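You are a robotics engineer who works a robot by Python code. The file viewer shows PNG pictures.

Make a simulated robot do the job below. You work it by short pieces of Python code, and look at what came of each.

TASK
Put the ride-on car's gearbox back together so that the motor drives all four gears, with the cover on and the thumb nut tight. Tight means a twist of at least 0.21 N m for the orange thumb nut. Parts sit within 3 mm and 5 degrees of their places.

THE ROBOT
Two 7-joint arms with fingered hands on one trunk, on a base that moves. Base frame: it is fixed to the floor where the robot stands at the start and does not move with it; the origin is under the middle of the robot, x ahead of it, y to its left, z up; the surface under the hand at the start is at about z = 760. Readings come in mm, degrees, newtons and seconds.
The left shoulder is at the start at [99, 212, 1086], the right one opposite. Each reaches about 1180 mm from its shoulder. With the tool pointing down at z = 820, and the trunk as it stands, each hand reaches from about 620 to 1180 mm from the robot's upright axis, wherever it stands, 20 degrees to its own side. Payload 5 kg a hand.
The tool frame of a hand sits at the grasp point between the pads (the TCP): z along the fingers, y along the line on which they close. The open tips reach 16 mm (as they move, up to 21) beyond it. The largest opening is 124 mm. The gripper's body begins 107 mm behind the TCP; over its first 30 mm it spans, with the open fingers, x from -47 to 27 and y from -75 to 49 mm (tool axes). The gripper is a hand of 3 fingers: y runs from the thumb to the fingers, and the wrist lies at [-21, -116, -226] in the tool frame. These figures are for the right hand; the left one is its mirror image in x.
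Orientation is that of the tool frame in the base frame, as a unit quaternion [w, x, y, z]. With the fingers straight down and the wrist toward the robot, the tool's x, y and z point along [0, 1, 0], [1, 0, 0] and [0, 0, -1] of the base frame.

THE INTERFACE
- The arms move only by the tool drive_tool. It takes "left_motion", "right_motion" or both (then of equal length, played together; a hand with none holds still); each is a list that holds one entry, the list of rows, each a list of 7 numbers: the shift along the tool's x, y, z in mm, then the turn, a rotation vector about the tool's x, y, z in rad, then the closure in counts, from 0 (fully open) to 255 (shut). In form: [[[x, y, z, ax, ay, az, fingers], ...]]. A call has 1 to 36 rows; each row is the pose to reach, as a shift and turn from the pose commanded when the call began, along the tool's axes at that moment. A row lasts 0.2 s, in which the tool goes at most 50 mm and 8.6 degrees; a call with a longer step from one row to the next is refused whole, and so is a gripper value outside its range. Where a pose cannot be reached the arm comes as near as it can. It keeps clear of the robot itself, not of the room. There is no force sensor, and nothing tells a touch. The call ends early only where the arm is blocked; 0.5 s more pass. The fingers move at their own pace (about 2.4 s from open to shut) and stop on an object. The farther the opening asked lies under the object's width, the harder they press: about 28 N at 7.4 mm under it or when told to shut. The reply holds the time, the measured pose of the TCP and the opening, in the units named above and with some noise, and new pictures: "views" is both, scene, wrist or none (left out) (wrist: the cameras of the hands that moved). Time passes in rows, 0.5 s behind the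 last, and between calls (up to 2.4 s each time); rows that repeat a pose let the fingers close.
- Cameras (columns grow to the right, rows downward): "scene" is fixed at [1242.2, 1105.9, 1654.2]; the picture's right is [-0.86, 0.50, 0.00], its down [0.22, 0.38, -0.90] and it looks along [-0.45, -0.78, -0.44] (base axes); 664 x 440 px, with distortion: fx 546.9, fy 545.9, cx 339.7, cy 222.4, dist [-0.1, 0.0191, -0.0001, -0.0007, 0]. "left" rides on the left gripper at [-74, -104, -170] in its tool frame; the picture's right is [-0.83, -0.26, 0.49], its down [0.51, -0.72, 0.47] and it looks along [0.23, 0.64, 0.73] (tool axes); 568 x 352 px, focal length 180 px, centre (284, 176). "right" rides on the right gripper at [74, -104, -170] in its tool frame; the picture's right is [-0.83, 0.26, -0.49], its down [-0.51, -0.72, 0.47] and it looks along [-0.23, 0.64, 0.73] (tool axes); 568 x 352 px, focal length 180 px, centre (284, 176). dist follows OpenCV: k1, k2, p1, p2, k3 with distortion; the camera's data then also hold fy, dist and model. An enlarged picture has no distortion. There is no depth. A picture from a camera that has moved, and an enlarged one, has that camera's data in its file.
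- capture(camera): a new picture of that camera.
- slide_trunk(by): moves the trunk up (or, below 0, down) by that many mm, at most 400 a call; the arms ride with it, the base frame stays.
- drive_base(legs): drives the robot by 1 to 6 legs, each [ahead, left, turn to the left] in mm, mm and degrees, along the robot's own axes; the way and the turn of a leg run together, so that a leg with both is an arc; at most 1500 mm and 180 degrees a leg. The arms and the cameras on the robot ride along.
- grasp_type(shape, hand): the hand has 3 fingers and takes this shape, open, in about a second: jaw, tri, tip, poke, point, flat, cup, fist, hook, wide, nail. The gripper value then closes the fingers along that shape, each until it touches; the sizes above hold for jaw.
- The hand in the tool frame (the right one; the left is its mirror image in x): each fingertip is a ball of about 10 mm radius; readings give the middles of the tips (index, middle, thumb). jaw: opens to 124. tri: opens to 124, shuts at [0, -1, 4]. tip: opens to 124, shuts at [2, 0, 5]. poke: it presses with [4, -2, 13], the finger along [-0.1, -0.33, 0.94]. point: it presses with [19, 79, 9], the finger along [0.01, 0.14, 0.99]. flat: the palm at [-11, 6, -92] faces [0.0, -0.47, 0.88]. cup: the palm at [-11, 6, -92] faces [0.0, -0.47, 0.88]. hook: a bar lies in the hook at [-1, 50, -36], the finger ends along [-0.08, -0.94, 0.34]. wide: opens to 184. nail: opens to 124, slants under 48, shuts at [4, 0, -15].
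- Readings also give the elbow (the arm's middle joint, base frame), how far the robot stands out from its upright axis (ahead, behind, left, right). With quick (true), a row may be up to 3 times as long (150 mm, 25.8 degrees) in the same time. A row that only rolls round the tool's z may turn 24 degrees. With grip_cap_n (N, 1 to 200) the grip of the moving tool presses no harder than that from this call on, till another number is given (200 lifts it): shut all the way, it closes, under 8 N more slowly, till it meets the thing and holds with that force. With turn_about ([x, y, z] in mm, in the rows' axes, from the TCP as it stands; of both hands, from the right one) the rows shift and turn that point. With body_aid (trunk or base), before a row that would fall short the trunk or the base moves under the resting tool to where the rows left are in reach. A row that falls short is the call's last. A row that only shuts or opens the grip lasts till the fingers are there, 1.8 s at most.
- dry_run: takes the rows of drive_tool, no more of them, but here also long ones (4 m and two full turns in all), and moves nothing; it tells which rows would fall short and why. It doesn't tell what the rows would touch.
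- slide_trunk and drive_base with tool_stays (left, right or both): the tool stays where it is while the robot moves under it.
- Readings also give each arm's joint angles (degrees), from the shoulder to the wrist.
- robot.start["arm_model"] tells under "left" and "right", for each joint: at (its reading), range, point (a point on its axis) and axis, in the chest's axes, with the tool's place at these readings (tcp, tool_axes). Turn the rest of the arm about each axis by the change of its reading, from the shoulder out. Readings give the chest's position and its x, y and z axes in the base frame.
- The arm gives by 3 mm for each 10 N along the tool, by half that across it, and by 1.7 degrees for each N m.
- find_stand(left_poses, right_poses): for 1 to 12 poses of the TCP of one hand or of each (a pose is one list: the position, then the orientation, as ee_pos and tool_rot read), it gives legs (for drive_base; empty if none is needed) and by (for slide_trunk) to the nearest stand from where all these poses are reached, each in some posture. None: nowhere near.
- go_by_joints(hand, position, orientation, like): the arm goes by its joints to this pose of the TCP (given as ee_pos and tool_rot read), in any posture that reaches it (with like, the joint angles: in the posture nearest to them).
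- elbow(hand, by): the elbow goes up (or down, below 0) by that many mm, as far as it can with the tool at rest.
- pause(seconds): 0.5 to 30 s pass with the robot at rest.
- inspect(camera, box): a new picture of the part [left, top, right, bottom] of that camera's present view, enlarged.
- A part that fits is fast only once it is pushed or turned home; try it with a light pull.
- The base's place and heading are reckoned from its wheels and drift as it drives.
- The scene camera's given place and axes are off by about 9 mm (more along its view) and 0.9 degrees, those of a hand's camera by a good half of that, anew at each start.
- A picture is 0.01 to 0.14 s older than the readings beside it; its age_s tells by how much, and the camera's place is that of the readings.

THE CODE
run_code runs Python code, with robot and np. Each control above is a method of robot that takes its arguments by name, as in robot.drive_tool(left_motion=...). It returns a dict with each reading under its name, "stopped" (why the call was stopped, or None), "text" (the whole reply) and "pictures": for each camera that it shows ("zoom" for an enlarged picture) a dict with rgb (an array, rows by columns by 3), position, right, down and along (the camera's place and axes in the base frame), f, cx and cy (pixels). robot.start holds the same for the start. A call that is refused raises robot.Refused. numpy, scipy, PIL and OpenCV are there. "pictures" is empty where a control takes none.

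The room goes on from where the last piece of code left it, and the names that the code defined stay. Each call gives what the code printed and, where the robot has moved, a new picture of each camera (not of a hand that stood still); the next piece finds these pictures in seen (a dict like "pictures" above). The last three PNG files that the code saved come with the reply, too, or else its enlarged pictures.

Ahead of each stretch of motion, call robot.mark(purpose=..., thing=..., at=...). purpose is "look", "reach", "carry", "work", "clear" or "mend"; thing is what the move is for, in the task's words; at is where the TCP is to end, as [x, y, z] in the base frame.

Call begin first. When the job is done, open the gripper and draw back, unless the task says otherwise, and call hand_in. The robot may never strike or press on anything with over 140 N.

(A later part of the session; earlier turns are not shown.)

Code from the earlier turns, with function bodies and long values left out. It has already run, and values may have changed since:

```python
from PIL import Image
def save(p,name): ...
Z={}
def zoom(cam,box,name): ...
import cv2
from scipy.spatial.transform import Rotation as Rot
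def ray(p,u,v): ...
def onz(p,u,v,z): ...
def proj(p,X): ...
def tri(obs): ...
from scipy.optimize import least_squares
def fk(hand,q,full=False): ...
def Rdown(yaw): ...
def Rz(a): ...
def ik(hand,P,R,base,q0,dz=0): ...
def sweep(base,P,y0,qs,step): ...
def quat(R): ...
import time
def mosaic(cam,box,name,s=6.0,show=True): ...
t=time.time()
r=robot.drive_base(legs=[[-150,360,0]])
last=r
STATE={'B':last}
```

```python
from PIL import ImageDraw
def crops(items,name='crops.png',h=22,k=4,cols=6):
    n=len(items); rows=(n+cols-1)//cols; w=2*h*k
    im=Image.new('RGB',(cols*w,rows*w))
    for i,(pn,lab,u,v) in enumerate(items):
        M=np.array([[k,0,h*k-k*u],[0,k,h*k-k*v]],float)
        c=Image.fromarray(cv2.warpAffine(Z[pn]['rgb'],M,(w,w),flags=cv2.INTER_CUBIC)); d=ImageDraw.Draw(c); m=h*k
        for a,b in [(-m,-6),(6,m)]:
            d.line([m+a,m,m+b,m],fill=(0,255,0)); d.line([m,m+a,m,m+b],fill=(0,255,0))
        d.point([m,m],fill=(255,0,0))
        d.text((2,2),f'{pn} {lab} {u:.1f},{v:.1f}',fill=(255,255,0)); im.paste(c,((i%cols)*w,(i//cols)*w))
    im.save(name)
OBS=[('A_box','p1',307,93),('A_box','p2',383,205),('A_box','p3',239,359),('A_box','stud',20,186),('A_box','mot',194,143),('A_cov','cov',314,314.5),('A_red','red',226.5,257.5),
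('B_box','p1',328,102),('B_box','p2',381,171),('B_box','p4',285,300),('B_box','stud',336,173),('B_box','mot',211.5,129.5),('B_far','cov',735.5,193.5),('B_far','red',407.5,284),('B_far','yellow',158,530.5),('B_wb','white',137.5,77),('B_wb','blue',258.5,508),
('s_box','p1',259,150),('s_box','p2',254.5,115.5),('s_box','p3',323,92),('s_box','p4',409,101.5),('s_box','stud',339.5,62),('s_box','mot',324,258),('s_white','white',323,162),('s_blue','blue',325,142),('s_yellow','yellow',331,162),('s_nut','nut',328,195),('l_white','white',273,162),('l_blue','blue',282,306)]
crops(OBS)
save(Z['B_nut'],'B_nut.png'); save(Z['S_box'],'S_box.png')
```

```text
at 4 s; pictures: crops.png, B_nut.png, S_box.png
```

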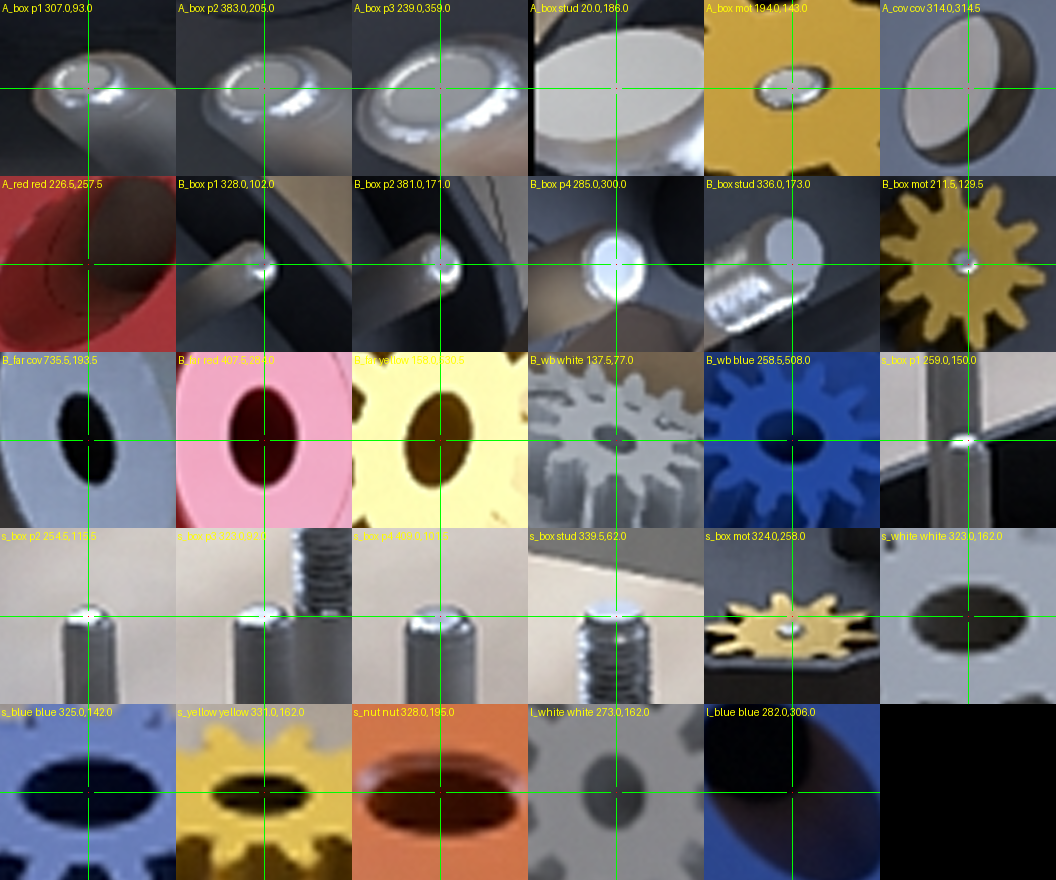

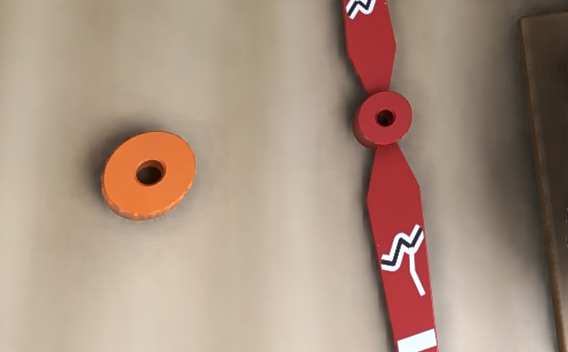

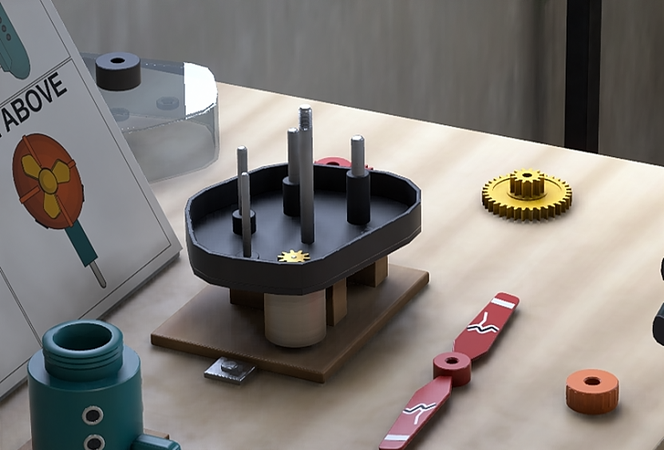

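```python
OBS=[('A_box','p1',305.7,90.7),('A_box','p2',382.3,204),('A_box','p3',238.8,358),('A_box','stud',20,185.5),('A_box','mot',194,142.5),('A_cov','cov',314.2,314.7),('A_red','red',227,258),
('B_box','p1',328,101.7),('B_box','p2',381.5,170.8),('B_box','p4',285.7,300),('B_box','stud',336.6,170.2),('B_box','mot',211.6,128.7),('B_far','cov',735.2,193.3),('B_far','red',407.4,283.2),('B_far','yellow',157.5,530.4),('B_wb','white',137,76.5),('B_wb','blue',258,507.2),('B_nut','nut',150.5,172.5),('B_nut','prop',385.5,117.5),
('s_box','p1',259,150),('s_box','p2',254.5,115),('s_box','p3',322.3,91.5),('s_box','p4',409,101),('s_box','stud',339,61),('s_box','mot',323.7,260.5),('s_white','white',323,162.5),('s_blue','blue',325,142.2),('s_yellow','yellow',330.2,162.5),('s_nut','nut',328,195),('l_white','white',272.5,162),('l_blue','blue',282,306),('S_box','cov',118,59.5),('S_box','prop',452,360)]
def camof(n): 
    return Z[n].get('cam') or {'s':'scene','l':'left','r':'right'}[n[0]]
def pre(n): return n.startswith(('A_','l_','r_'))
def Rc(p):
    M=np.array([p['right'],p['down'],p['along']]).T; U,_,Vt=np.linalg.svd(M); return U@Vt
CAL={'scene':np.zeros(6),'right':np.zeros(6),'left':np.zeros(6),'pre':np.zeros(3)}; PT={}; PN={}
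def posekey(n): return tuple(np.round(Z[n]['position'],1))
def truecam(n,cal=None,pn=None):
    cal=cal or CAL; pn=PN if pn is None else pn
    p=Z[n]; R=Rc(p); d=cal[camof(n)]; o=p['position']+R@d[:3]; R=R@Rot.from_rotvec(np.radians(d[3:])).as_matrix()
    k=posekey(n)
    if k in pn: o=o+pn[k][:3]; R=Rot.from_rotvec(np.radians(pn[k][3:])).as_matrix()@R
    if pre(n): B=Rz(cal['pre'][2]); o=B@o+[cal['pre'][0],cal['pre'][1],0]; R=B@R
    return dict(position=o,right=R[:,0],down=R[:,1],along=R[:,2],f=p['f'],cx=p['cx'],cy=p['cy'])
SAMEZ=[['p1','p2','p3','p4'],['white','blue','yellow']]
def BA(sig_t=0.3,sig_r=0.06,verbose=True):
    names=sorted({o[1] for o in OBS})
    for nm in names:
        if nm not in PT: PT[nm]=tri([(truecam(n),u,v) for n,l,u,v in OBS if l==nm])[0]
    pics=sorted({o[0] for o in OBS}); pk=sorted({posekey(n) for n in pics if camof(n)!='scene'})
    x0=np.r_[CAL['scene'],CAL['right'],CAL['left'],CAL['pre'],np.concatenate([PT[n] for n in names]),np.concatenate([PN.get(k,np.zeros(6)) for k in pk])]
    def unpack(x):
        cal={'scene':x[:6],'right':x[6:12],'left':x[12:18],'pre':x[18:21]}
        pt={n:x[21+3*i:24+3*i] for i,n in enumerate(names)}; j=21+3*len(names)
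        pn={k:x[j+6*i:j+6*i+6] for i,k in enumerate(pk)}; return cal,pt,pn
    def f(x):
        cal,pt,pn=unpack(x); C={n:truecam(n,cal,pn) for n in pics}; r=[]
        for n,l,u,v in OBS: r.append((proj(C[n],pt[l])-[u,v])/(0.6*max(1,Z[n]['f']/(3280 if camof(n)=='scene' else 1081))))
        r+= [cal['scene']/[6,6,10,.6,.6,.6],cal['right']/[3,3,4,.35,.35,.35],cal['left']/[3,3,4,.35,.35,.35],cal['pre']/[5,5,.4]]
        for k in pk: r.append(pn[k]/([sig_t]*3+[sig_r]*3))
        for g in SAMEZ:
            g=[n for n in g if n in pt]; zs=np.array([pt[n][2] for n in g]); r.append((zs-zs.mean())/0.15)
        return np.concatenate(r)
    s=least_squares(f,x0,loss='soft_l1',f_scale=2.0,x_scale='jac'); cal,pt,pn=unpack(s.x); CAL.update(cal); PT.update(pt); PN.update(pn)
    sd=np.sqrt(np.diag(np.linalg.pinv(s.jac.T@s.jac))); c2,p2,_=unpack(sd)
    if verbose:
        print('cost',s.cost)
        for k in cal: print(k,cal[k],'+-',c2[k])
        for n in names: print(n,PT[n],'+-',p2[n])
        for i,o in enumerate(OBS):
            e=s.fun[2*i:2*i+2]
            if np.abs(e).max()>2: print('big',o,e)
BA()
for a,b in [('mot','p1'),('p1','p2'),('p2','p3'),('p3','p4'),('stud','p1'),('stud','p2'),('stud','p3'),('stud','p4')]:
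    d=PT[b]-PT[a]; print(a,b,np.hypot(*d[:2]).round(2),np.degrees(np.arctan2(d[1],d[0])).round(1))
```

```text
cost 7.2055418702262655
scene [  3.78 -10.97  -0.79  -0.33  -0.51   0.88] +- [4.96 4.35 8.08 0.1  0.16 0.18]
right [-0.42  1.85  2.76  0.22  0.35 -0.11] +- [2.56 2.85 3.13 0.17 0.14 0.14]
left [-1.55 -0.74  2.07  0.28 -0.07  0.26] +- [2.68 2.52 3.03 0.3  0.27 0.26]
pre [-0.3   0.42  0.1 ] +- [1.75 2.16 0.1 ]
blue [ 499.96 -188.71  784.05] +- [3.12 2.7  3.71]
cov [ 369.72 -700.93  825.01] +- [3.81 4.25 3.7 ]
mot [ 417.9  -380.49  827.2 ] +- [3.25 3.08 3.57]
nut [ 305.17 -238.48  778.5 ] +- [3.08 2.76 3.75]
p1 [ 431.79 -410.93  871.71] +- [3.28 3.16 3.41]
p2 [ 415.83 -443.31  871.72] +- [3.32 3.26 3.42]
p3 [ 378.09 -449.47  871.72] +- [3.32 3.28 3.42]
p4 [ 351.03 -419.89  871.74] +- [3.27 3.19 3.42]
prop [ 358.   -303.79  776.92] +- [3.15 2.9  3.75]
red [ 289.57 -558.11  784.81] +- [3.59 3.69 3.76]
stud [ 390.93 -411.02  903.7 ] +- [3.25 3.15 3.31]
white [698.77  -0.17 784.05] +- [3.45 2.82 3.71]
yellow [ 192.25 -478.66  784.1 ] +- [3.54 3.51 3.71]
mot p1 33.46 -65.5
p1 p2 36.1 -116.2
p2 p3 38.23 -170.7
p3 p4 40.09 132.5
stud p1 40.86 0.1
stud p2 40.77 -52.4
stud p3 40.54 -108.5
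stud p4 40.88 -167.5
at 4 s; pictures: none, as the robot has not moved
```

```python
def pose_of(r,hand='right'):
    w,x,y,z=r[hand+'_tool_rot']; return np.array(r[hand+'_ee_pos'],float),Rot.from_quat([x,y,z,w]).as_matrix()
def yaw_of(R): return np.degrees(np.arctan2(R[1,1],R[0,1]))
P_,R_=pose_of(last); CMD={'P':P_,'R':R_,'g':0.0}
def rows_for(poses):
    P0,R0=CMD['P'],CMD['R']
    return [[float(v) for v in np.r_[R0.T@(P-P0),Rot.from_matrix(R0.T@R).as_rotvec(),g]] for P,R,g in poses]
def path(wps,R1,g=None,v=42,w=7.0,blend=25,n=None,gfrac=(0,0.8),rfrac=(0,1),minrows=2):
    """poses along a rounded polyline from the commanded pose, eased at both ends"""
    pts=[CMD['P']]+[np.array(p,float) for p in wps]
    dense=[pts[0]]
    for i in range(1,len(pts)-1):
        a,b,c=pts[i-1],pts[i],pts[i+1]; la,lc=np.linalg.norm(b-a),np.linalg.norm(c-b)
        p0=b+(a-b)*min(blend,la/2)/la; p2=b+(c-b)*min(blend,lc/2)/lc
        dense+=[(1-t)**2*p0+2*t*(1-t)*b+t*t*p2 for t in np.linspace(0,1,12)]
    dense.append(pts[-1]); dense=np.array(dense); s=np.r_[0,np.cumsum(np.linalg.norm(np.diff(dense,axis=0),axis=1)+1e-9)]
    rv=Rot.from_matrix(CMD['R'].T@R1).as_rotvec(); ang=np.degrees(np.linalg.norm(rv))/(rfrac[1]-rfrac[0])
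    if n is None: n=int(max(minrows,np.ceil(max(s[-1]/v,ang/w))+2))
    wt=np.ones(n)
    if n>=6: wt[[0,-1]]=0.35; wt[[1,-2]]=0.75
    elif n>=3: wt[[0,-1]]=0.6
    T=np.cumsum(wt)/wt.sum(); g=CMD['g'] if g is None else g; out=[]
    for t in T:
        P=np.array([np.interp(t*s[-1],s,dense[:,k]) for k in range(3)])
        tr=np.clip((t-rfrac[0])/(rfrac[1]-rfrac[0]),0,1); tg=np.clip((t-gfrac[0])/(gfrac[1]-gfrac[0]),0,1)
        out.append((P,CMD['R']@Rot.from_rotvec(rv*tr).as_matrix(),CMD['g']+(g-CMD['g'])*tg))
    return out
LOG=[]
def report(r):
    P,R=pose_of(r)
    print('t',r['clock'],'stopped',r['stopped'],'P',P,'yaw %.2f'%yaw_of(R),'dP',P-CMD['P'],'dR',np.degrees(Rot.from_matrix(R@CMD['R'].T).as_rotvec()),'gap',r['right_finger_gap'],'tips',r['right_fingertips'],'q',r['right_joint angles'],'elbow',r['right_elbow'],'chest',r['chest position'])
def play(poses,dry=True,**kw):
    global last
    rows=rows_for(poses)
    if dry:
        d=robot.dry_run(right_motion=[rows]); print('dry:',d['text'][:400])
    r=robot.drive_tool(right_motion=[rows],**kw); last=r
    CMD.update(P=poses[-1][0],R=poses[-1][1],g=poses[-1][2]); LOG.append((dict(CMD),{k:v for k,v in r.items() if k!='pictures'})); report(r)
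    if r['stopped']: print(r['text'])
    return r
ps=path([[620,-60,960],[700,3,850]],Rdown(-20),g=150,blend=70)
d=robot.dry_run(right_motion=[rows_for(ps)]); print(len(ps),d)
```

```text
16 {'stopped': None, 'text': 'every row is in reach\nright fingertips at the last pose, as now bent (base frame): [[772.0, -15.0, 846.0], [764.0, -39.0, 845.0], [634.0, 26.0, 848.0]]', 'every row is in reach': '', 'right fingertips at the last pose, as now bent (base frame)': [[772.0, -15.0, 846.0], [764.0, -39.0, 845.0], [634.0, 26.0, 848.0]], 'pictures': {}}
at 4 s; pictures: scene
```

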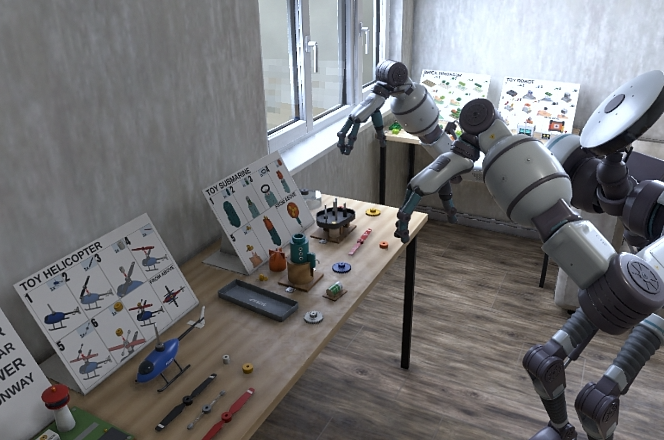

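```python
robot.mark(purpose='reach',thing='white gear',at=[700,3,850])
r=play(ps,dry=False)
```

```text
t 7.2 stopped None P [699.9   2.4 850.1] yaw -19.95 dP [-0.1 -0.6  0.1] dR [ 0.32 -0.06  0.05] gap 49.6 tips [[8.8, 35.2, 5.3], [-16.7, 34.8, 4.6], [-0.5, -35.9, 4.4]] q [-19.1, 132.1, 38.9, 100.1, 69.1, -50.0, 80.4] elbow [246.6, -196.0, 1254.9] chest [-66.9, 354.3, 1099.1]
at 7 s; pictures: scene, right
```

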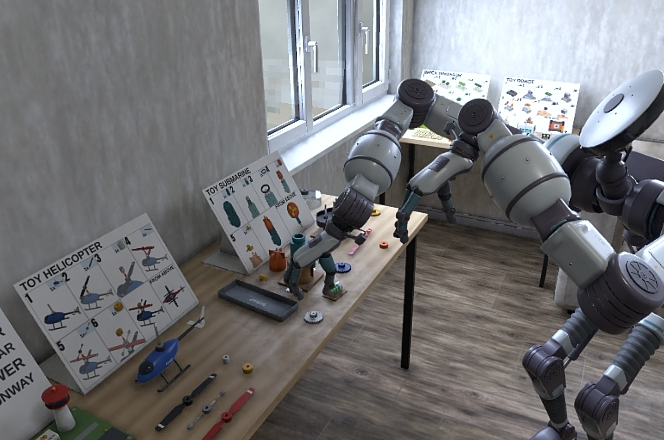

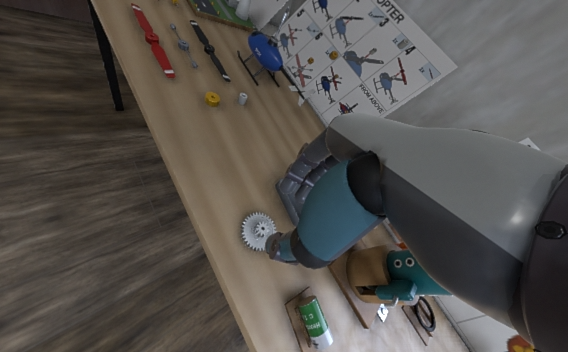

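```python
STATE['C']=last
mosaic('right',[230,160,324,270],'C_w'); mosaic('scene',[265,255,375,328],'SC_w')
mosaic('left',[360,130,454,188],'CL_w')
```

```text
at 7 s; pictures: C_w.png, SC_w.png, CL_w.png
```

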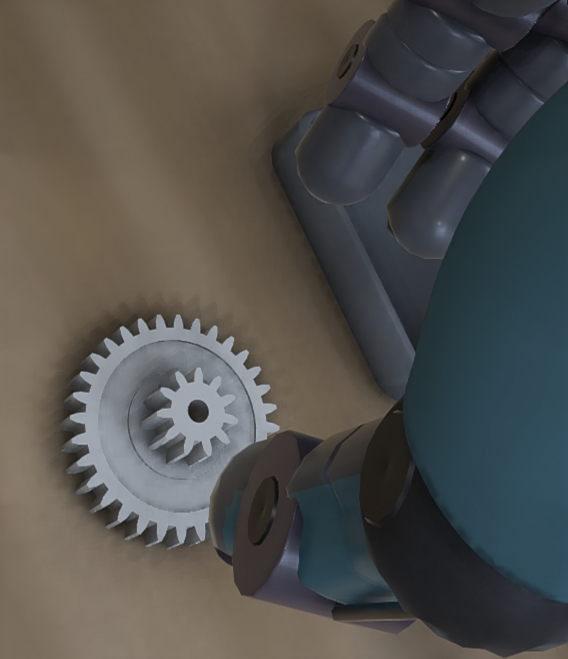

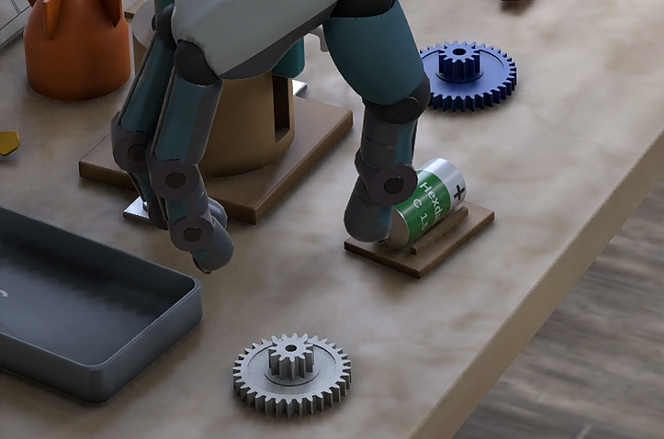

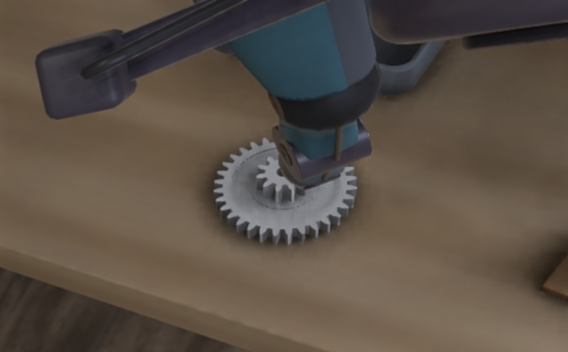

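```python
OBS+=[('C_w','white',198.3,411.3)]
BA()
def tips_base(r,hand='right'):
    P,R=pose_of(r,hand); return [P+R@np.array(t) for t in r[hand+'_fingertips']]
def sphere_outline(c,X,rad):
    d=X-c['position']; L=np.linalg.norm(d); d=d/L; a=np.cross(d,[0,0,1.]); a/=np.linalg.norm(a); b=np.cross(d,a)
    t=np.linspace(0,2*np.pi,48); rr=rad*np.sqrt(1-(rad/L)**2)
    return proj(c,X-d*rad**2/L+rr*(np.outer(np.cos(t),a)+np.outer(np.sin(t),b)))
def overlay(n,curves,name,box=None,k=2,gain=1.0,dots=True):
    im=Z[n]['rgb']; 
    if box is None: box=[0,0,im.shape[1],im.shape[0]]
    l,t,r_,b=box; M=np.array([[k,0,-k*l],[0,k,-k*t]],float)
    a=cv2.warpAffine(im,M,(int((r_-l)*k),int((b-t)*k)),flags=cv2.INTER_CUBIC)
    a=(255*(a/255.)**(1/gain)).astype(np.uint8); c=Image.fromarray(a); d=ImageDraw.Draw(c)
    cols=[(0,255,0),(255,0,255),(255,255,0),(0,255,255),(255,60,60)]
    for i,cv in enumerate(curves):
        q=(np.atleast_2d(cv)-[l,t])*k
        for x,y in q: d.ellipse([x-.8,y-.8,x+.8,y+.8],fill=cols[i%5])
    c.save(name)
overlay('C_w',[sphere_outline(truecam('C_w'),X,10) for X in tips_base(last)],'o1.png',box=[180,60,520,600],gain=1.6)
overlay('SC_w',[sphere_outline(truecam('SC_w'),X,10) for X in tips_base(last)],'o2.png',box=[120,150,430,290],k=3,gain=1.6)
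```

```text
cost 7.822113162062929
scene [ 1.04 -9.28 -5.49 -0.31 -0.45  0.95] +- [3.91 3.71 4.8  0.09 0.12 0.15]
right [ 0.35  3.77  2.57  0.23  0.42 -0.06] +- [2.36 2.56 2.88 0.16 0.11 0.1 ]
left [-1.66 -1.03  2.    0.34 -0.06  0.29] +- [2.68 2.56 2.91 0.31 0.25 0.26]
pre [ 0.21 -0.94  0.07] +- [1.35 1.68 0.1 ]
blue [ 500.51 -190.38  781.98] +- [2.6  2.28 2.82]
cov [ 368.98 -704.34  823.37] +- [2.83 2.74 3.04]
mot [ 417.8  -382.87  825.28] +- [2.66 2.29 2.78]
nut [ 304.83 -240.15  776.24] +- [2.88 2.39 2.79]
p1 [ 431.65 -413.44  870.  ] +- [2.6  2.29 2.76]
p2 [ 415.58 -445.92  870.01] +- [2.63 2.32 2.76]
p3 [ 377.7  -452.06  870.01] +- [2.71 2.34 2.76]
p4 [ 350.54 -422.31  870.02] +- [2.73 2.36 2.75]
prop [ 357.8  -305.79  774.73] +- [2.8  2.35 2.82]
red [ 288.79 -560.97  782.78] +- [3.01 2.52 2.89]
stud [ 390.61 -413.47  902.07] +- [2.66 2.31 2.72]
white [700.49  -1.21 782.  ] +- [2.46 2.32 2.84]
yellow [ 191.18 -481.07  782.03] +- [3.17 2.63 2.84]
at 7 s; pictures: o1.png, o2.png
```

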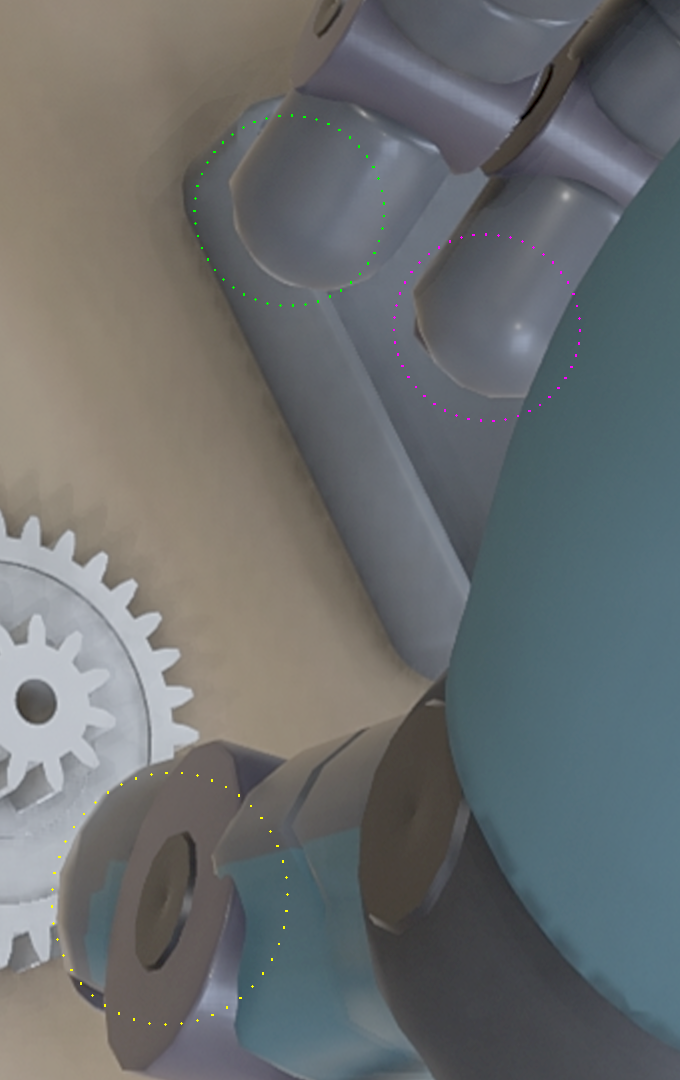

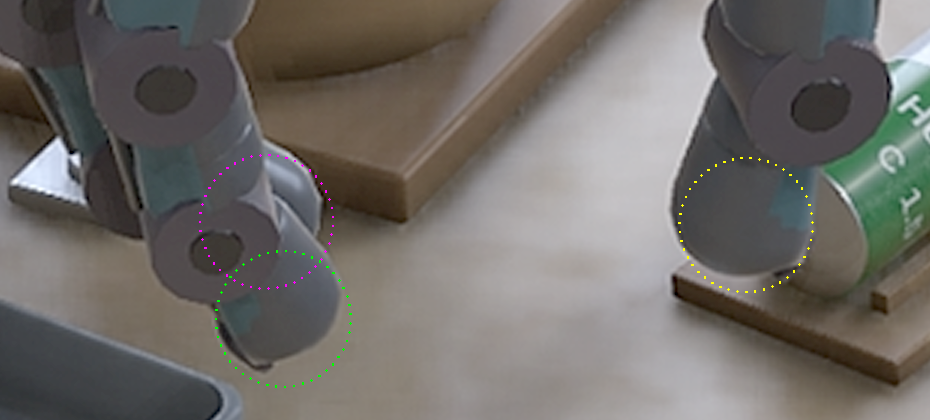

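```python
FIX=[]  # (picture, point in base, u, v, sigma px)
tb=tips_base(last)
FIX+=[('C_w',tb[0],342.5,158,9),('C_w',tb[1],434,212,9),('C_w',tb[2],*(proj(truecam('C_w'),tb[2])+[3,1]),9),
      ('SC_w',tb[0],*(proj(truecam('SC_w'),tb[0])+[-2,-7.5]),4),('SC_w',tb[2],*(proj(truecam('SC_w'),tb[2])+[-1.2,-5.5]),4)]
import inspect as _i
def BA(sig_t=0.3,sig_r=0.06,verbose=True):
    names=sorted({o[1] for o in OBS})
    for nm in names:
        if nm not in PT: PT[nm]=tri([(truecam(n),u,v) for n,l,u,v in OBS if l==nm])[0]
    pics=sorted({o[0] for o in OBS}|{o[0] for o in FIX}); pk=sorted({posekey(n) for n in pics if camof(n)!='scene'})
    x0=np.r_[CAL['scene'],CAL['right'],CAL['left'],CAL['pre'],np.concatenate([PT[n] for n in names]),np.concatenate([PN.get(k,np.zeros(6)) for k in pk])]
    def unpack(x):
        cal={'scene':x[:6],'right':x[6:12],'left':x[12:18],'pre':x[18:21]}
        pt={n:x[21+3*i:24+3*i] for i,n in enumerate(names)}; j=21+3*len(names)
        pn={k:x[j+6*i:j+6*i+6] for i,k in enumerate(pk)}; return cal,pt,pn
    def f(x):
        cal,pt,pn=unpack(x); C={n:truecam(n,cal,pn) for n in pics}; r=[]
        for n,l,u,v in OBS: r.append((proj(C[n],pt[l])-[u,v])/(0.6*max(1,Z[n]['f']/(3280 if camof(n)=='scene' else 1081))))
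        for n,X,u,v,sg in FIX: r.append((proj(C[n],X)-[u,v])/sg)
        r+= [cal['scene']/[6,6,10,.6,.6,.6],cal['right']/[3,3,4,.35,.35,.35],cal['left']/[3,3,4,.35,.35,.35],cal['pre']/[5,5,.4]]
        for k in pk: r.append(pn[k]/([sig_t]*3+[sig_r]*3))
        for g in SAMEZ:
            g=[n for n in g if n in pt]; zs=np.array([pt[n][2] for n in g]); r.append((zs-zs.mean())/0.15)
        return np.concatenate(r)
    s=least_squares(f,x0,loss='soft_l1',f_scale=2.0,x_scale='jac'); cal,pt,pn=unpack(s.x); CAL.update(cal); PT.update(pt); PN.update(pn)
    sd=np.sqrt(np.diag(np.linalg.pinv(s.jac.T@s.jac))); c2,p2,_=unpack(sd)
    if verbose:
        print('cost',s.cost)
        for k in cal: print(k,cal[k],'+-',c2[k])
        for n in names: print(n,PT[n],'+-',p2[n])
        for i,o in enumerate(OBS+FIX):
            e=s.fun[2*i:2*i+2]
            if np.abs(e).max()>1.5: print('big',o,e)
BA()
def rectify(n,z,ctr,half,k=8,name=None,gain=1.0,cam=None):
    c=cam or truecam(n); N=int(2*half*k); g=(np.arange(N)-N/2)/k
    X=np.stack([ctr[0]+g[None,:]+0*g[:,None],ctr[1]-g[:,None]+0*g[None,:],np.full((N,N),z)],-1)
    uv=proj(c,X).astype(np.float32); a=cv2.remap(Z[n]['rgb'],uv[...,0],uv[...,1],cv2.INTER_CUBIC)
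    a=(255*(a/255.)**(1/gain)).astype(np.uint8)
    if name: Image.fromarray(a).save(name)
    return a
ims=[]
for n,l in [('C_w','white'),('B_far','yellow'),('B_wb','blue'),('B_far','red')]:
    ims.append(rectify(n,PT[l][2]-12,PT[l],38,k=7))
Image.fromarray(np.vstack([np.hstack(ims[:2]),np.hstack(ims[2:])])).save('rect.png')
```

```text
cost 9.755484622547325
scene [ 1.18 -7.03 -5.48 -0.32 -0.44  0.94] +- [3.14 2.89 4.39 0.09 0.11 0.14]
right [-1.35  5.    4.11  0.22  0.41 -0.05] +- [1.04 1.28 1.94 0.15 0.1  0.09]
left [-1.1   0.1   4.13  0.28 -0.03  0.31] +- [2.43 2.2  2.12 0.27 0.23 0.24]
pre [ 0.2  -1.18  0.08] +- [1.34 1.59 0.1 ]
blue [ 500.17 -189.89  779.2 ] +- [1.05 1.25 1.43]
cov [ 368.57 -704.11  820.49] +- [1.72 1.73 1.76]
mot [ 417.43 -382.44  822.5 ] +- [1.25 1.27 1.43]
nut [ 304.42 -239.64  773.49] +- [1.31 1.35 1.46]
p1 [ 431.3  -413.04  867.23] +- [1.23 1.27 1.43]
p2 [ 415.22 -445.53  867.24] +- [1.28 1.3  1.43]
p3 [ 377.32 -451.67  867.24] +- [1.35 1.32 1.43]
p4 [ 350.15 -421.91  867.25] +- [1.34 1.32 1.43]
prop [ 357.4  -305.31  771.95] +- [1.3  1.31 1.46]
red [ 288.33 -560.63  779.94] +- [1.75 1.48 1.58]
stud [ 390.25 -413.07  899.33] +- [1.26 1.28 1.42]
white [700.3   -0.65 779.22] +- [0.85 1.23 1.44]
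yellow [ 190.69 -480.66  779.25] +- [1.82 1.54 1.45]
at 7 s; pictures: rect.png
```

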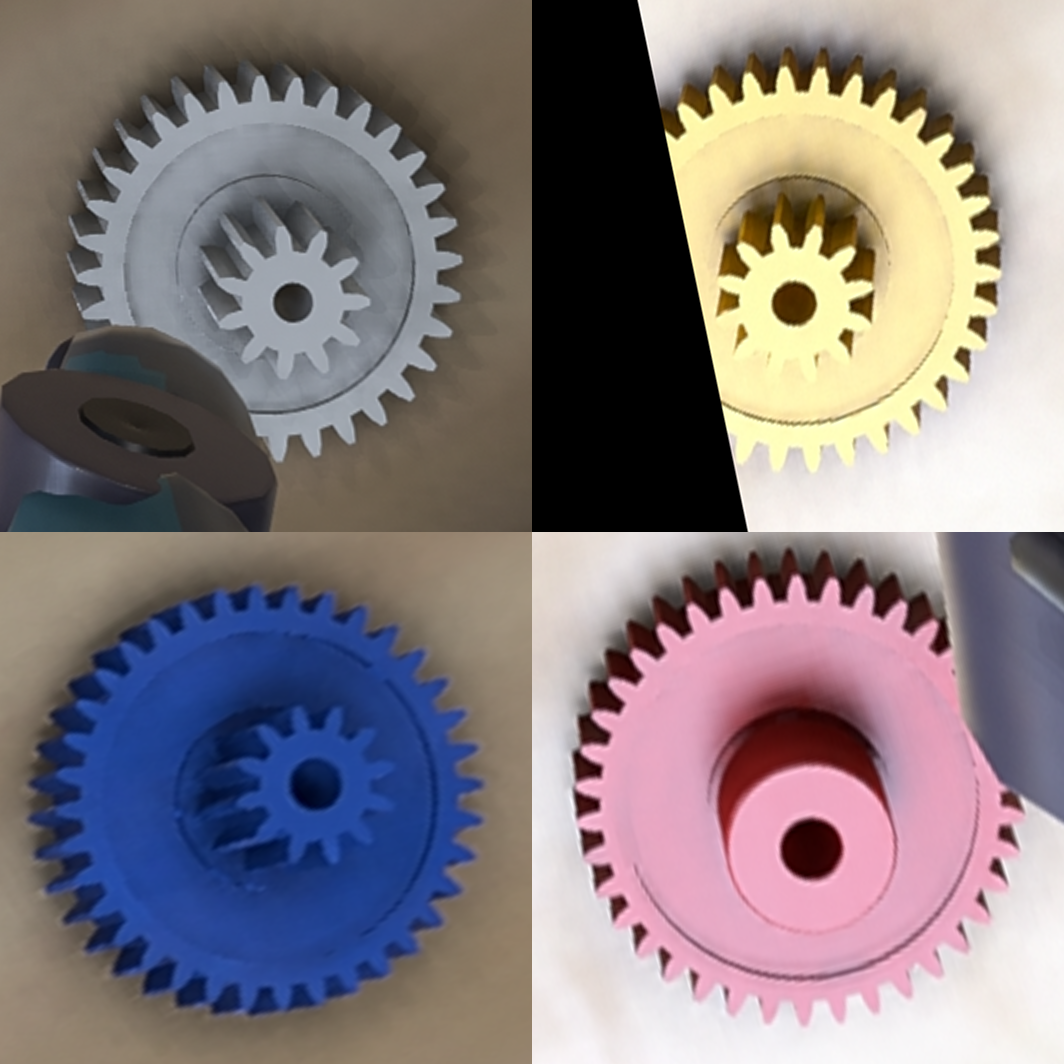

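```python
Rg=Rdown(-20); T=PT['white']+Rg@np.array([3.7,-1.3,0]); T[2]=784.3
robot.mark(purpose='reach',thing='white gear',at=T.round(1).tolist())
ps=path([[T[0],T[1],815],T],Rg,g=182,v=20,blend=15)
ps+=[(T,Rg,182),(T,Rg,255)]
r=play(ps,dry=False,grip_cap_n=10)
mosaic('right',[235,160,329,260],'D_w'); mosaic('scene',[280,270,360,330],'SD_w',s=8)
```

```text
t 10.0 stopped None P [702.9   1.8 784.1] yaw -19.95 dP [ 2.56 -1.48 -0.2 ] dR [ 0.23 -0.12  0.05] gap 17.0 tips [[8.2, 12.2, 5.2], [-14.7, 14.5, 5.6], [0.4, -25.4, 4.3]] q [-24.8, 132.9, 38.0, 99.2, 62.6, -46.7, 86.3] elbow [263.3, -190.6, 1229.5] chest [-66.9, 354.4, 1099.0]
at 10 s; pictures: scene, right, D_w.png, SD_w.png
```

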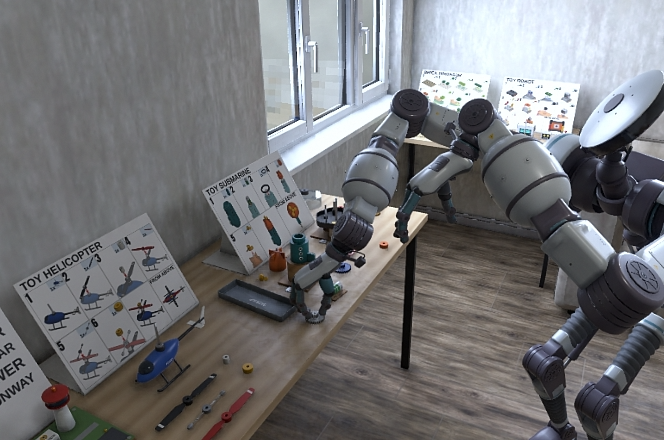

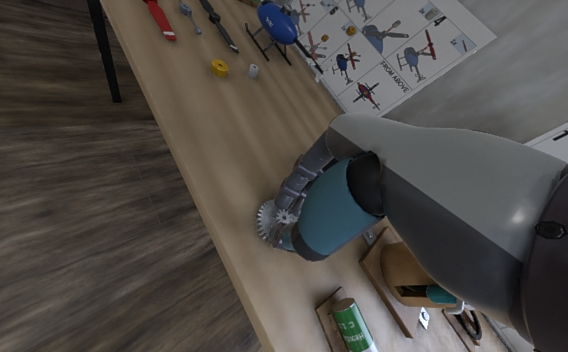

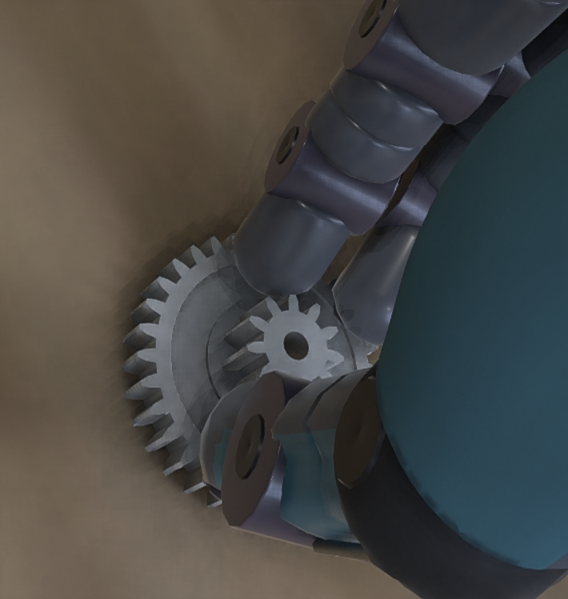

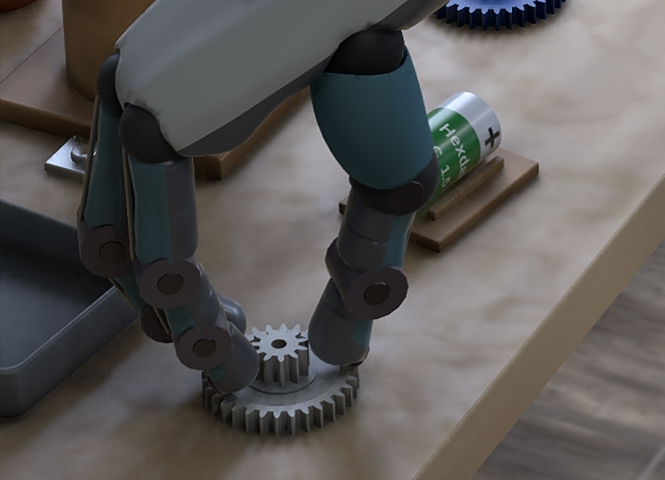

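```python
STATE['D']=last
X,e=tri([(truecam('D_w'),296,346),(truecam('SD_w'),278.5,344)]); P,R=pose_of(last); print(X,e,'in tool',R.T@(X-P))
from scipy.ndimage import map_coordinates, gaussian_filter
def polar(n,ctr,r0,r1,R=np.eye(3),cam=None,na=1440,dr=0.1):
    c=cam or truecam(n); a=np.arange(na)*2*np.pi/na; rr=np.arange(r0,r1,dr)
    X=np.stack([np.outer(rr,np.cos(a)),np.outer(rr,np.sin(a)),np.zeros((len(rr),na))],-1)@R.T+ctr
    uv=proj(c,X).astype(np.float32); return cv2.remap(Z[n]['rgb'],uv[...,0],uv[...,1],cv2.INTER_LINEAR),rr
ims=[]
for n,l in [('C_w','white'),('B_far','yellow'),('B_wb','blue'),('B_far','red'),('A_box','mot')]:
    for dz,r0,r1 in [(-12,22,34),(0,2,13)]:
        if l=='mot' and dz: continue
        a,rr=polar(n,PT[l]+[0,0,dz],r0,r1); ims.append(a[::-1])
        g=a.astype(float).mean(2); F=np.abs(np.fft.rfft(g,axis=1)); k=8+np.argmax(F[:,8:60].sum(0)); print(l,dz,k)
Image.fromarray(np.vstack(ims)).save('pol.png')
```

```text
[696.41   0.66 778.21] [0.6, 0.6] in tool [-3.31 -5.72  5.88]
white -12 32
white 0 11
yellow -12 34
yellow 0 12
blue -12 35
blue 0 12
red -12 37
red 0 9
mot 0 10
at 10 s; pictures: pol.png
```

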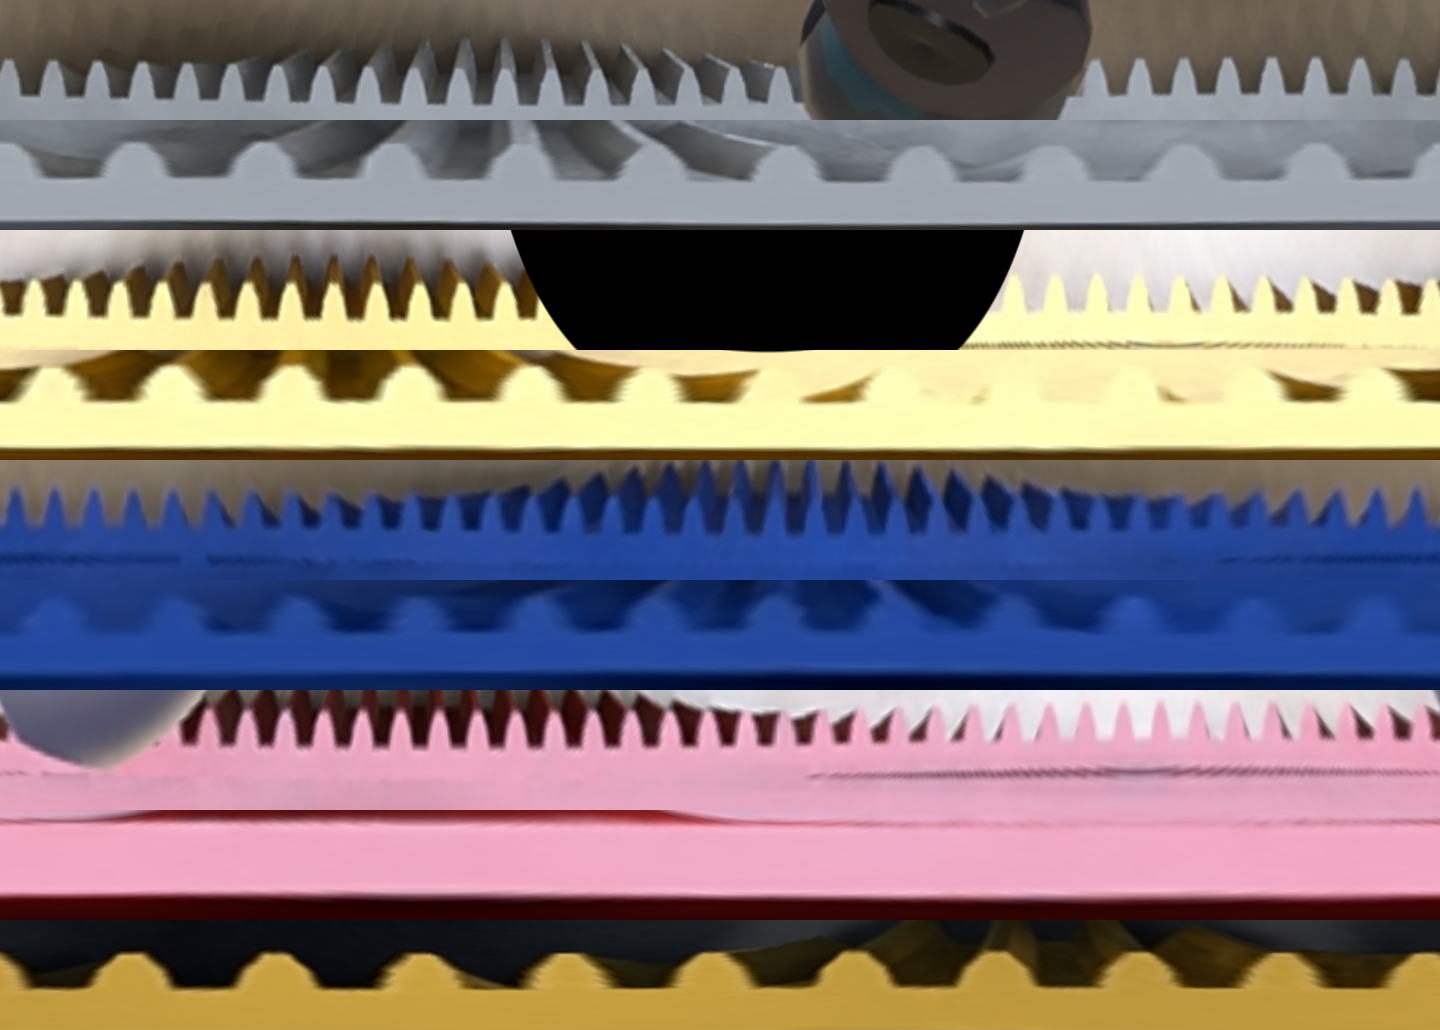

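```python
def circ(X,rad,n=60,R=np.eye(3)):
    t=np.linspace(0,2*np.pi,n,endpoint=False); return np.stack([rad*np.cos(t),rad*np.sin(t),0*t],-1)@R.T+X
def zon(n,pt,u,v):
    c=truecam(n); zs=np.arange(760,920,0.05); X=np.tile(pt,(len(zs),1)); X[:,2]=zs; e=np.linalg.norm(proj(c,X)-[u,v],axis=1); return zs[e.argmin()].round(1),e.min().round(1)
print('p1 boss',zon('A_box',PT['p1'],390,163),zon('B_box',PT['p1'],272.5,137))
print('p2 boss',zon('A_box',PT['p2'],445,255),'p3 boss',zon('A_box',PT['p3'],304,392),'p4 boss',zon('B_box',PT['p4'],260,311))
for a,b in [((437,41),(291,57)),((499,60),(316,72)),((118,73),(178,92)),((359,40),(250,60))]:
    print(tri([(truecam('A_box'),*a),(truecam('B_box'),*b)]))
ims=[rectify(n,829,PT['stud'],85,k=4,gain=1.8) for n in ['A_box','B_box']]
Image.fromarray(np.hstack(ims)).save('rect.png')
```

```text
p1 boss (np.float64(813.2), np.float64(2.4)) (np.float64(814.1), np.float64(0.8))
p2 boss (np.float64(822.5), np.float64(0.3)) p3 boss (np.float64(832.6), np.float64(4.7)) p4 boss (np.float64(844.4), np.float64(0.7))
(array([ 462.47, -402.77,  830.57]), [0.4, 0.4])
(array([ 464.11, -417.16,  828.67]), [0.7, 0.7])
(array([ 423.78, -360.77,  827.78]), [1.0, 1.0])
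(array([ 455.2 , -386.65,  824.11]), [0.3, 0.3])
at 10 s; pictures: rect.png
```

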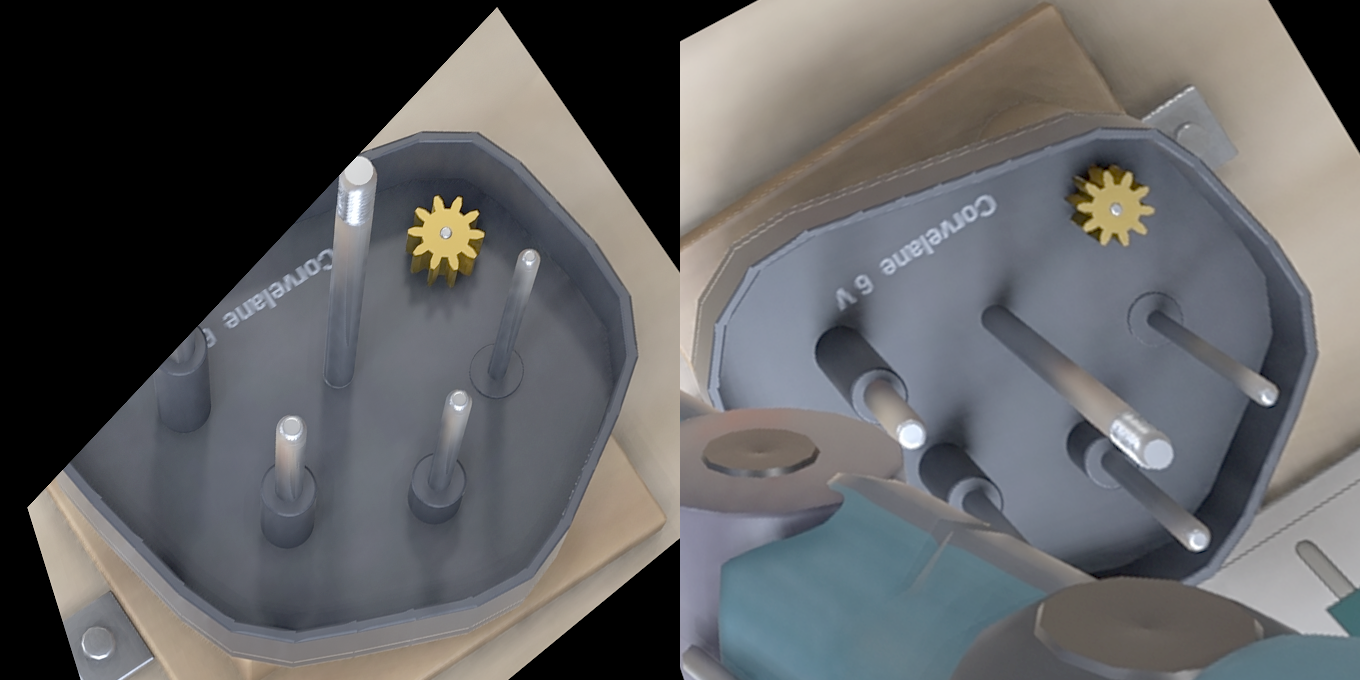

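```python
sub,e=tri([(truecam('B_wb'),487,158),(truecam('S_box'),82,337)]); print('submarine top',sub,e)
Rp=Rdown(-45); H=PT['p1']-Rp@np.array([-3.3,-4.5,0]); H[2]=938
robot.mark(purpose='carry',thing='white gear',at=H.round(1).tolist())
c=CMD['P']
ps=path([[c[0],c[1],860],[560,-130,965],[H[0]+10,H[1]+25,960],H],Rp,v=40,blend=45,rfrac=(0.12,0.95))
assert sub[2]<915
r=play(ps)
STATE['E']=last
mosaic('right',[205,165,325,300],'E_w'); mosaic('scene',[300,160,383,240],'SE_w',s=8)
```

```text
submarine top [ 641.18 -195.74  915.19] [0.4, 0.4]
Traceback (most recent call last):
  File "code22", line 7, in <module>
    assert sub[2]<915
           ^^^^^^^^^^
AssertionError
at 10 s; pictures: none, as the robot has not moved
```

```python
ps=path([[c[0],c[1]+3,865],[555,-125,955],H],Rp,v=40,blend=45,rfrac=(0.12,0.95))
print(min(np.hypot(*(p[0]-sub)[:2]) for p in ps))
r=play(ps)
STATE['E']=last
mosaic('right',[205,165,325,300],'E_w'); mosaic('scene',[300,160,383,240],'SE_w',s=8)
```

```text
106.24828925638133
dry: every row is in reach
right fingertips at the last pose, as now bent (base frame): [[452.0, -418.0, 932.0], [437.0, -436.0, 932.0], [420.0, -398.0, 933.0]]
t 13.9 stopped None P [ 437.6 -414.2  936.1] yaw -44.97 dP [ 0.78 -0.32 -1.9 ] dR [ 0.3  -0.12  0.03] gap 0.0 tips [[9.0, 4.8, 5.3], [-14.8, 2.3, 5.0], [-1.0, -7.2, 2.7]] q [17.6, 73.6, 43.2, 102.6, 53.1, -88.7, 40.7] elbow [-57.9, -321.7, 974.0] chest [-66.8, 354.0, 1099.7]
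at 14 s; pictures: scene, right, E_w.png, SE_w.png
```

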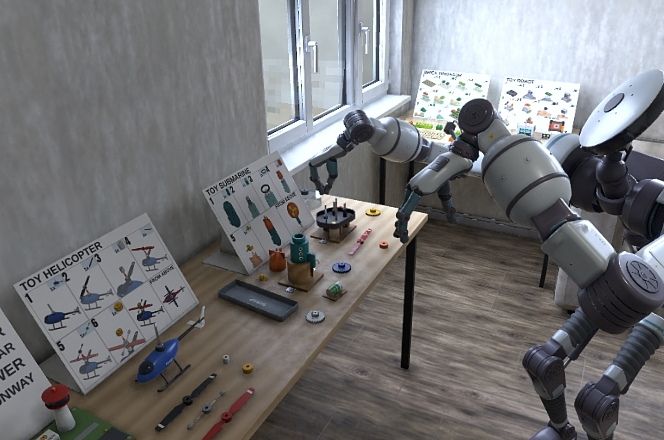

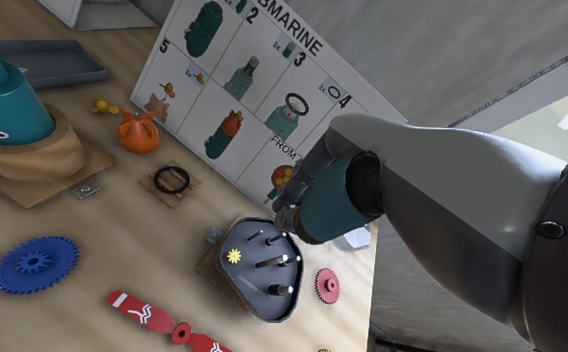

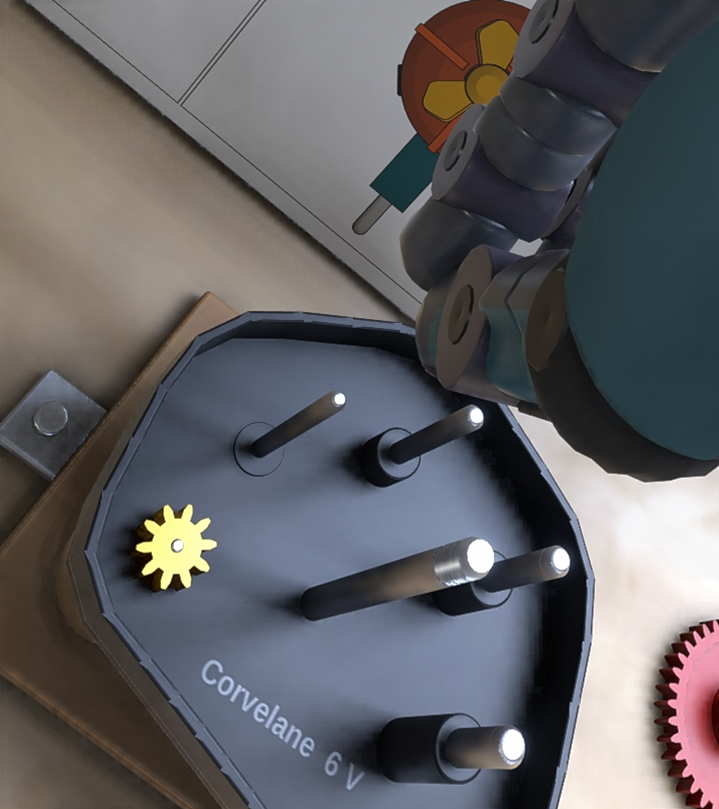

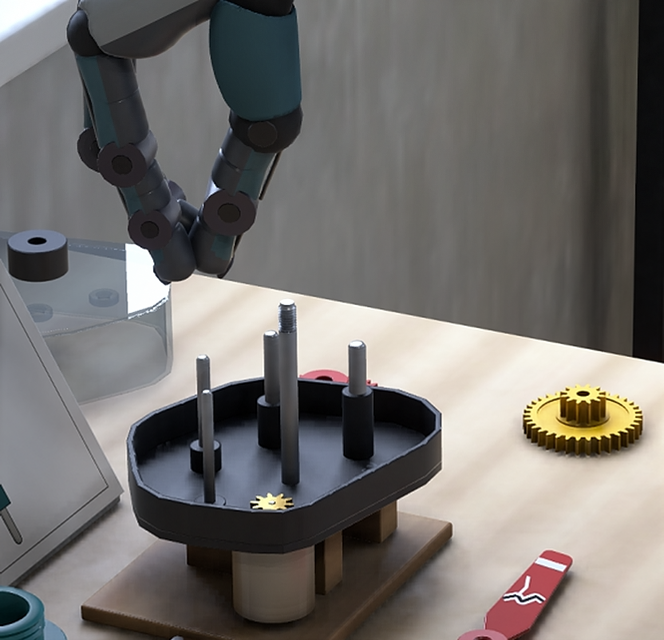

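```python
mosaic('scene',[280,270,360,330],'SE_t',s=8)
overlay('SD_w',[sphere_outline(truecam('SD_w'),X,10) for X in tips_base(STATE['D'])],'o1.png',box=[150,260,420,440],k=4,gain=1.7)
overlay('SE_w',[sphere_outline(truecam('SE_w'),X,10) for X in tips_base(STATE['E'])],'o2.png',box=[80,150,290,300],k=4,gain=1.7)
```

```text
at 14 s; pictures: SE_t.png, o1.png, o2.png
```

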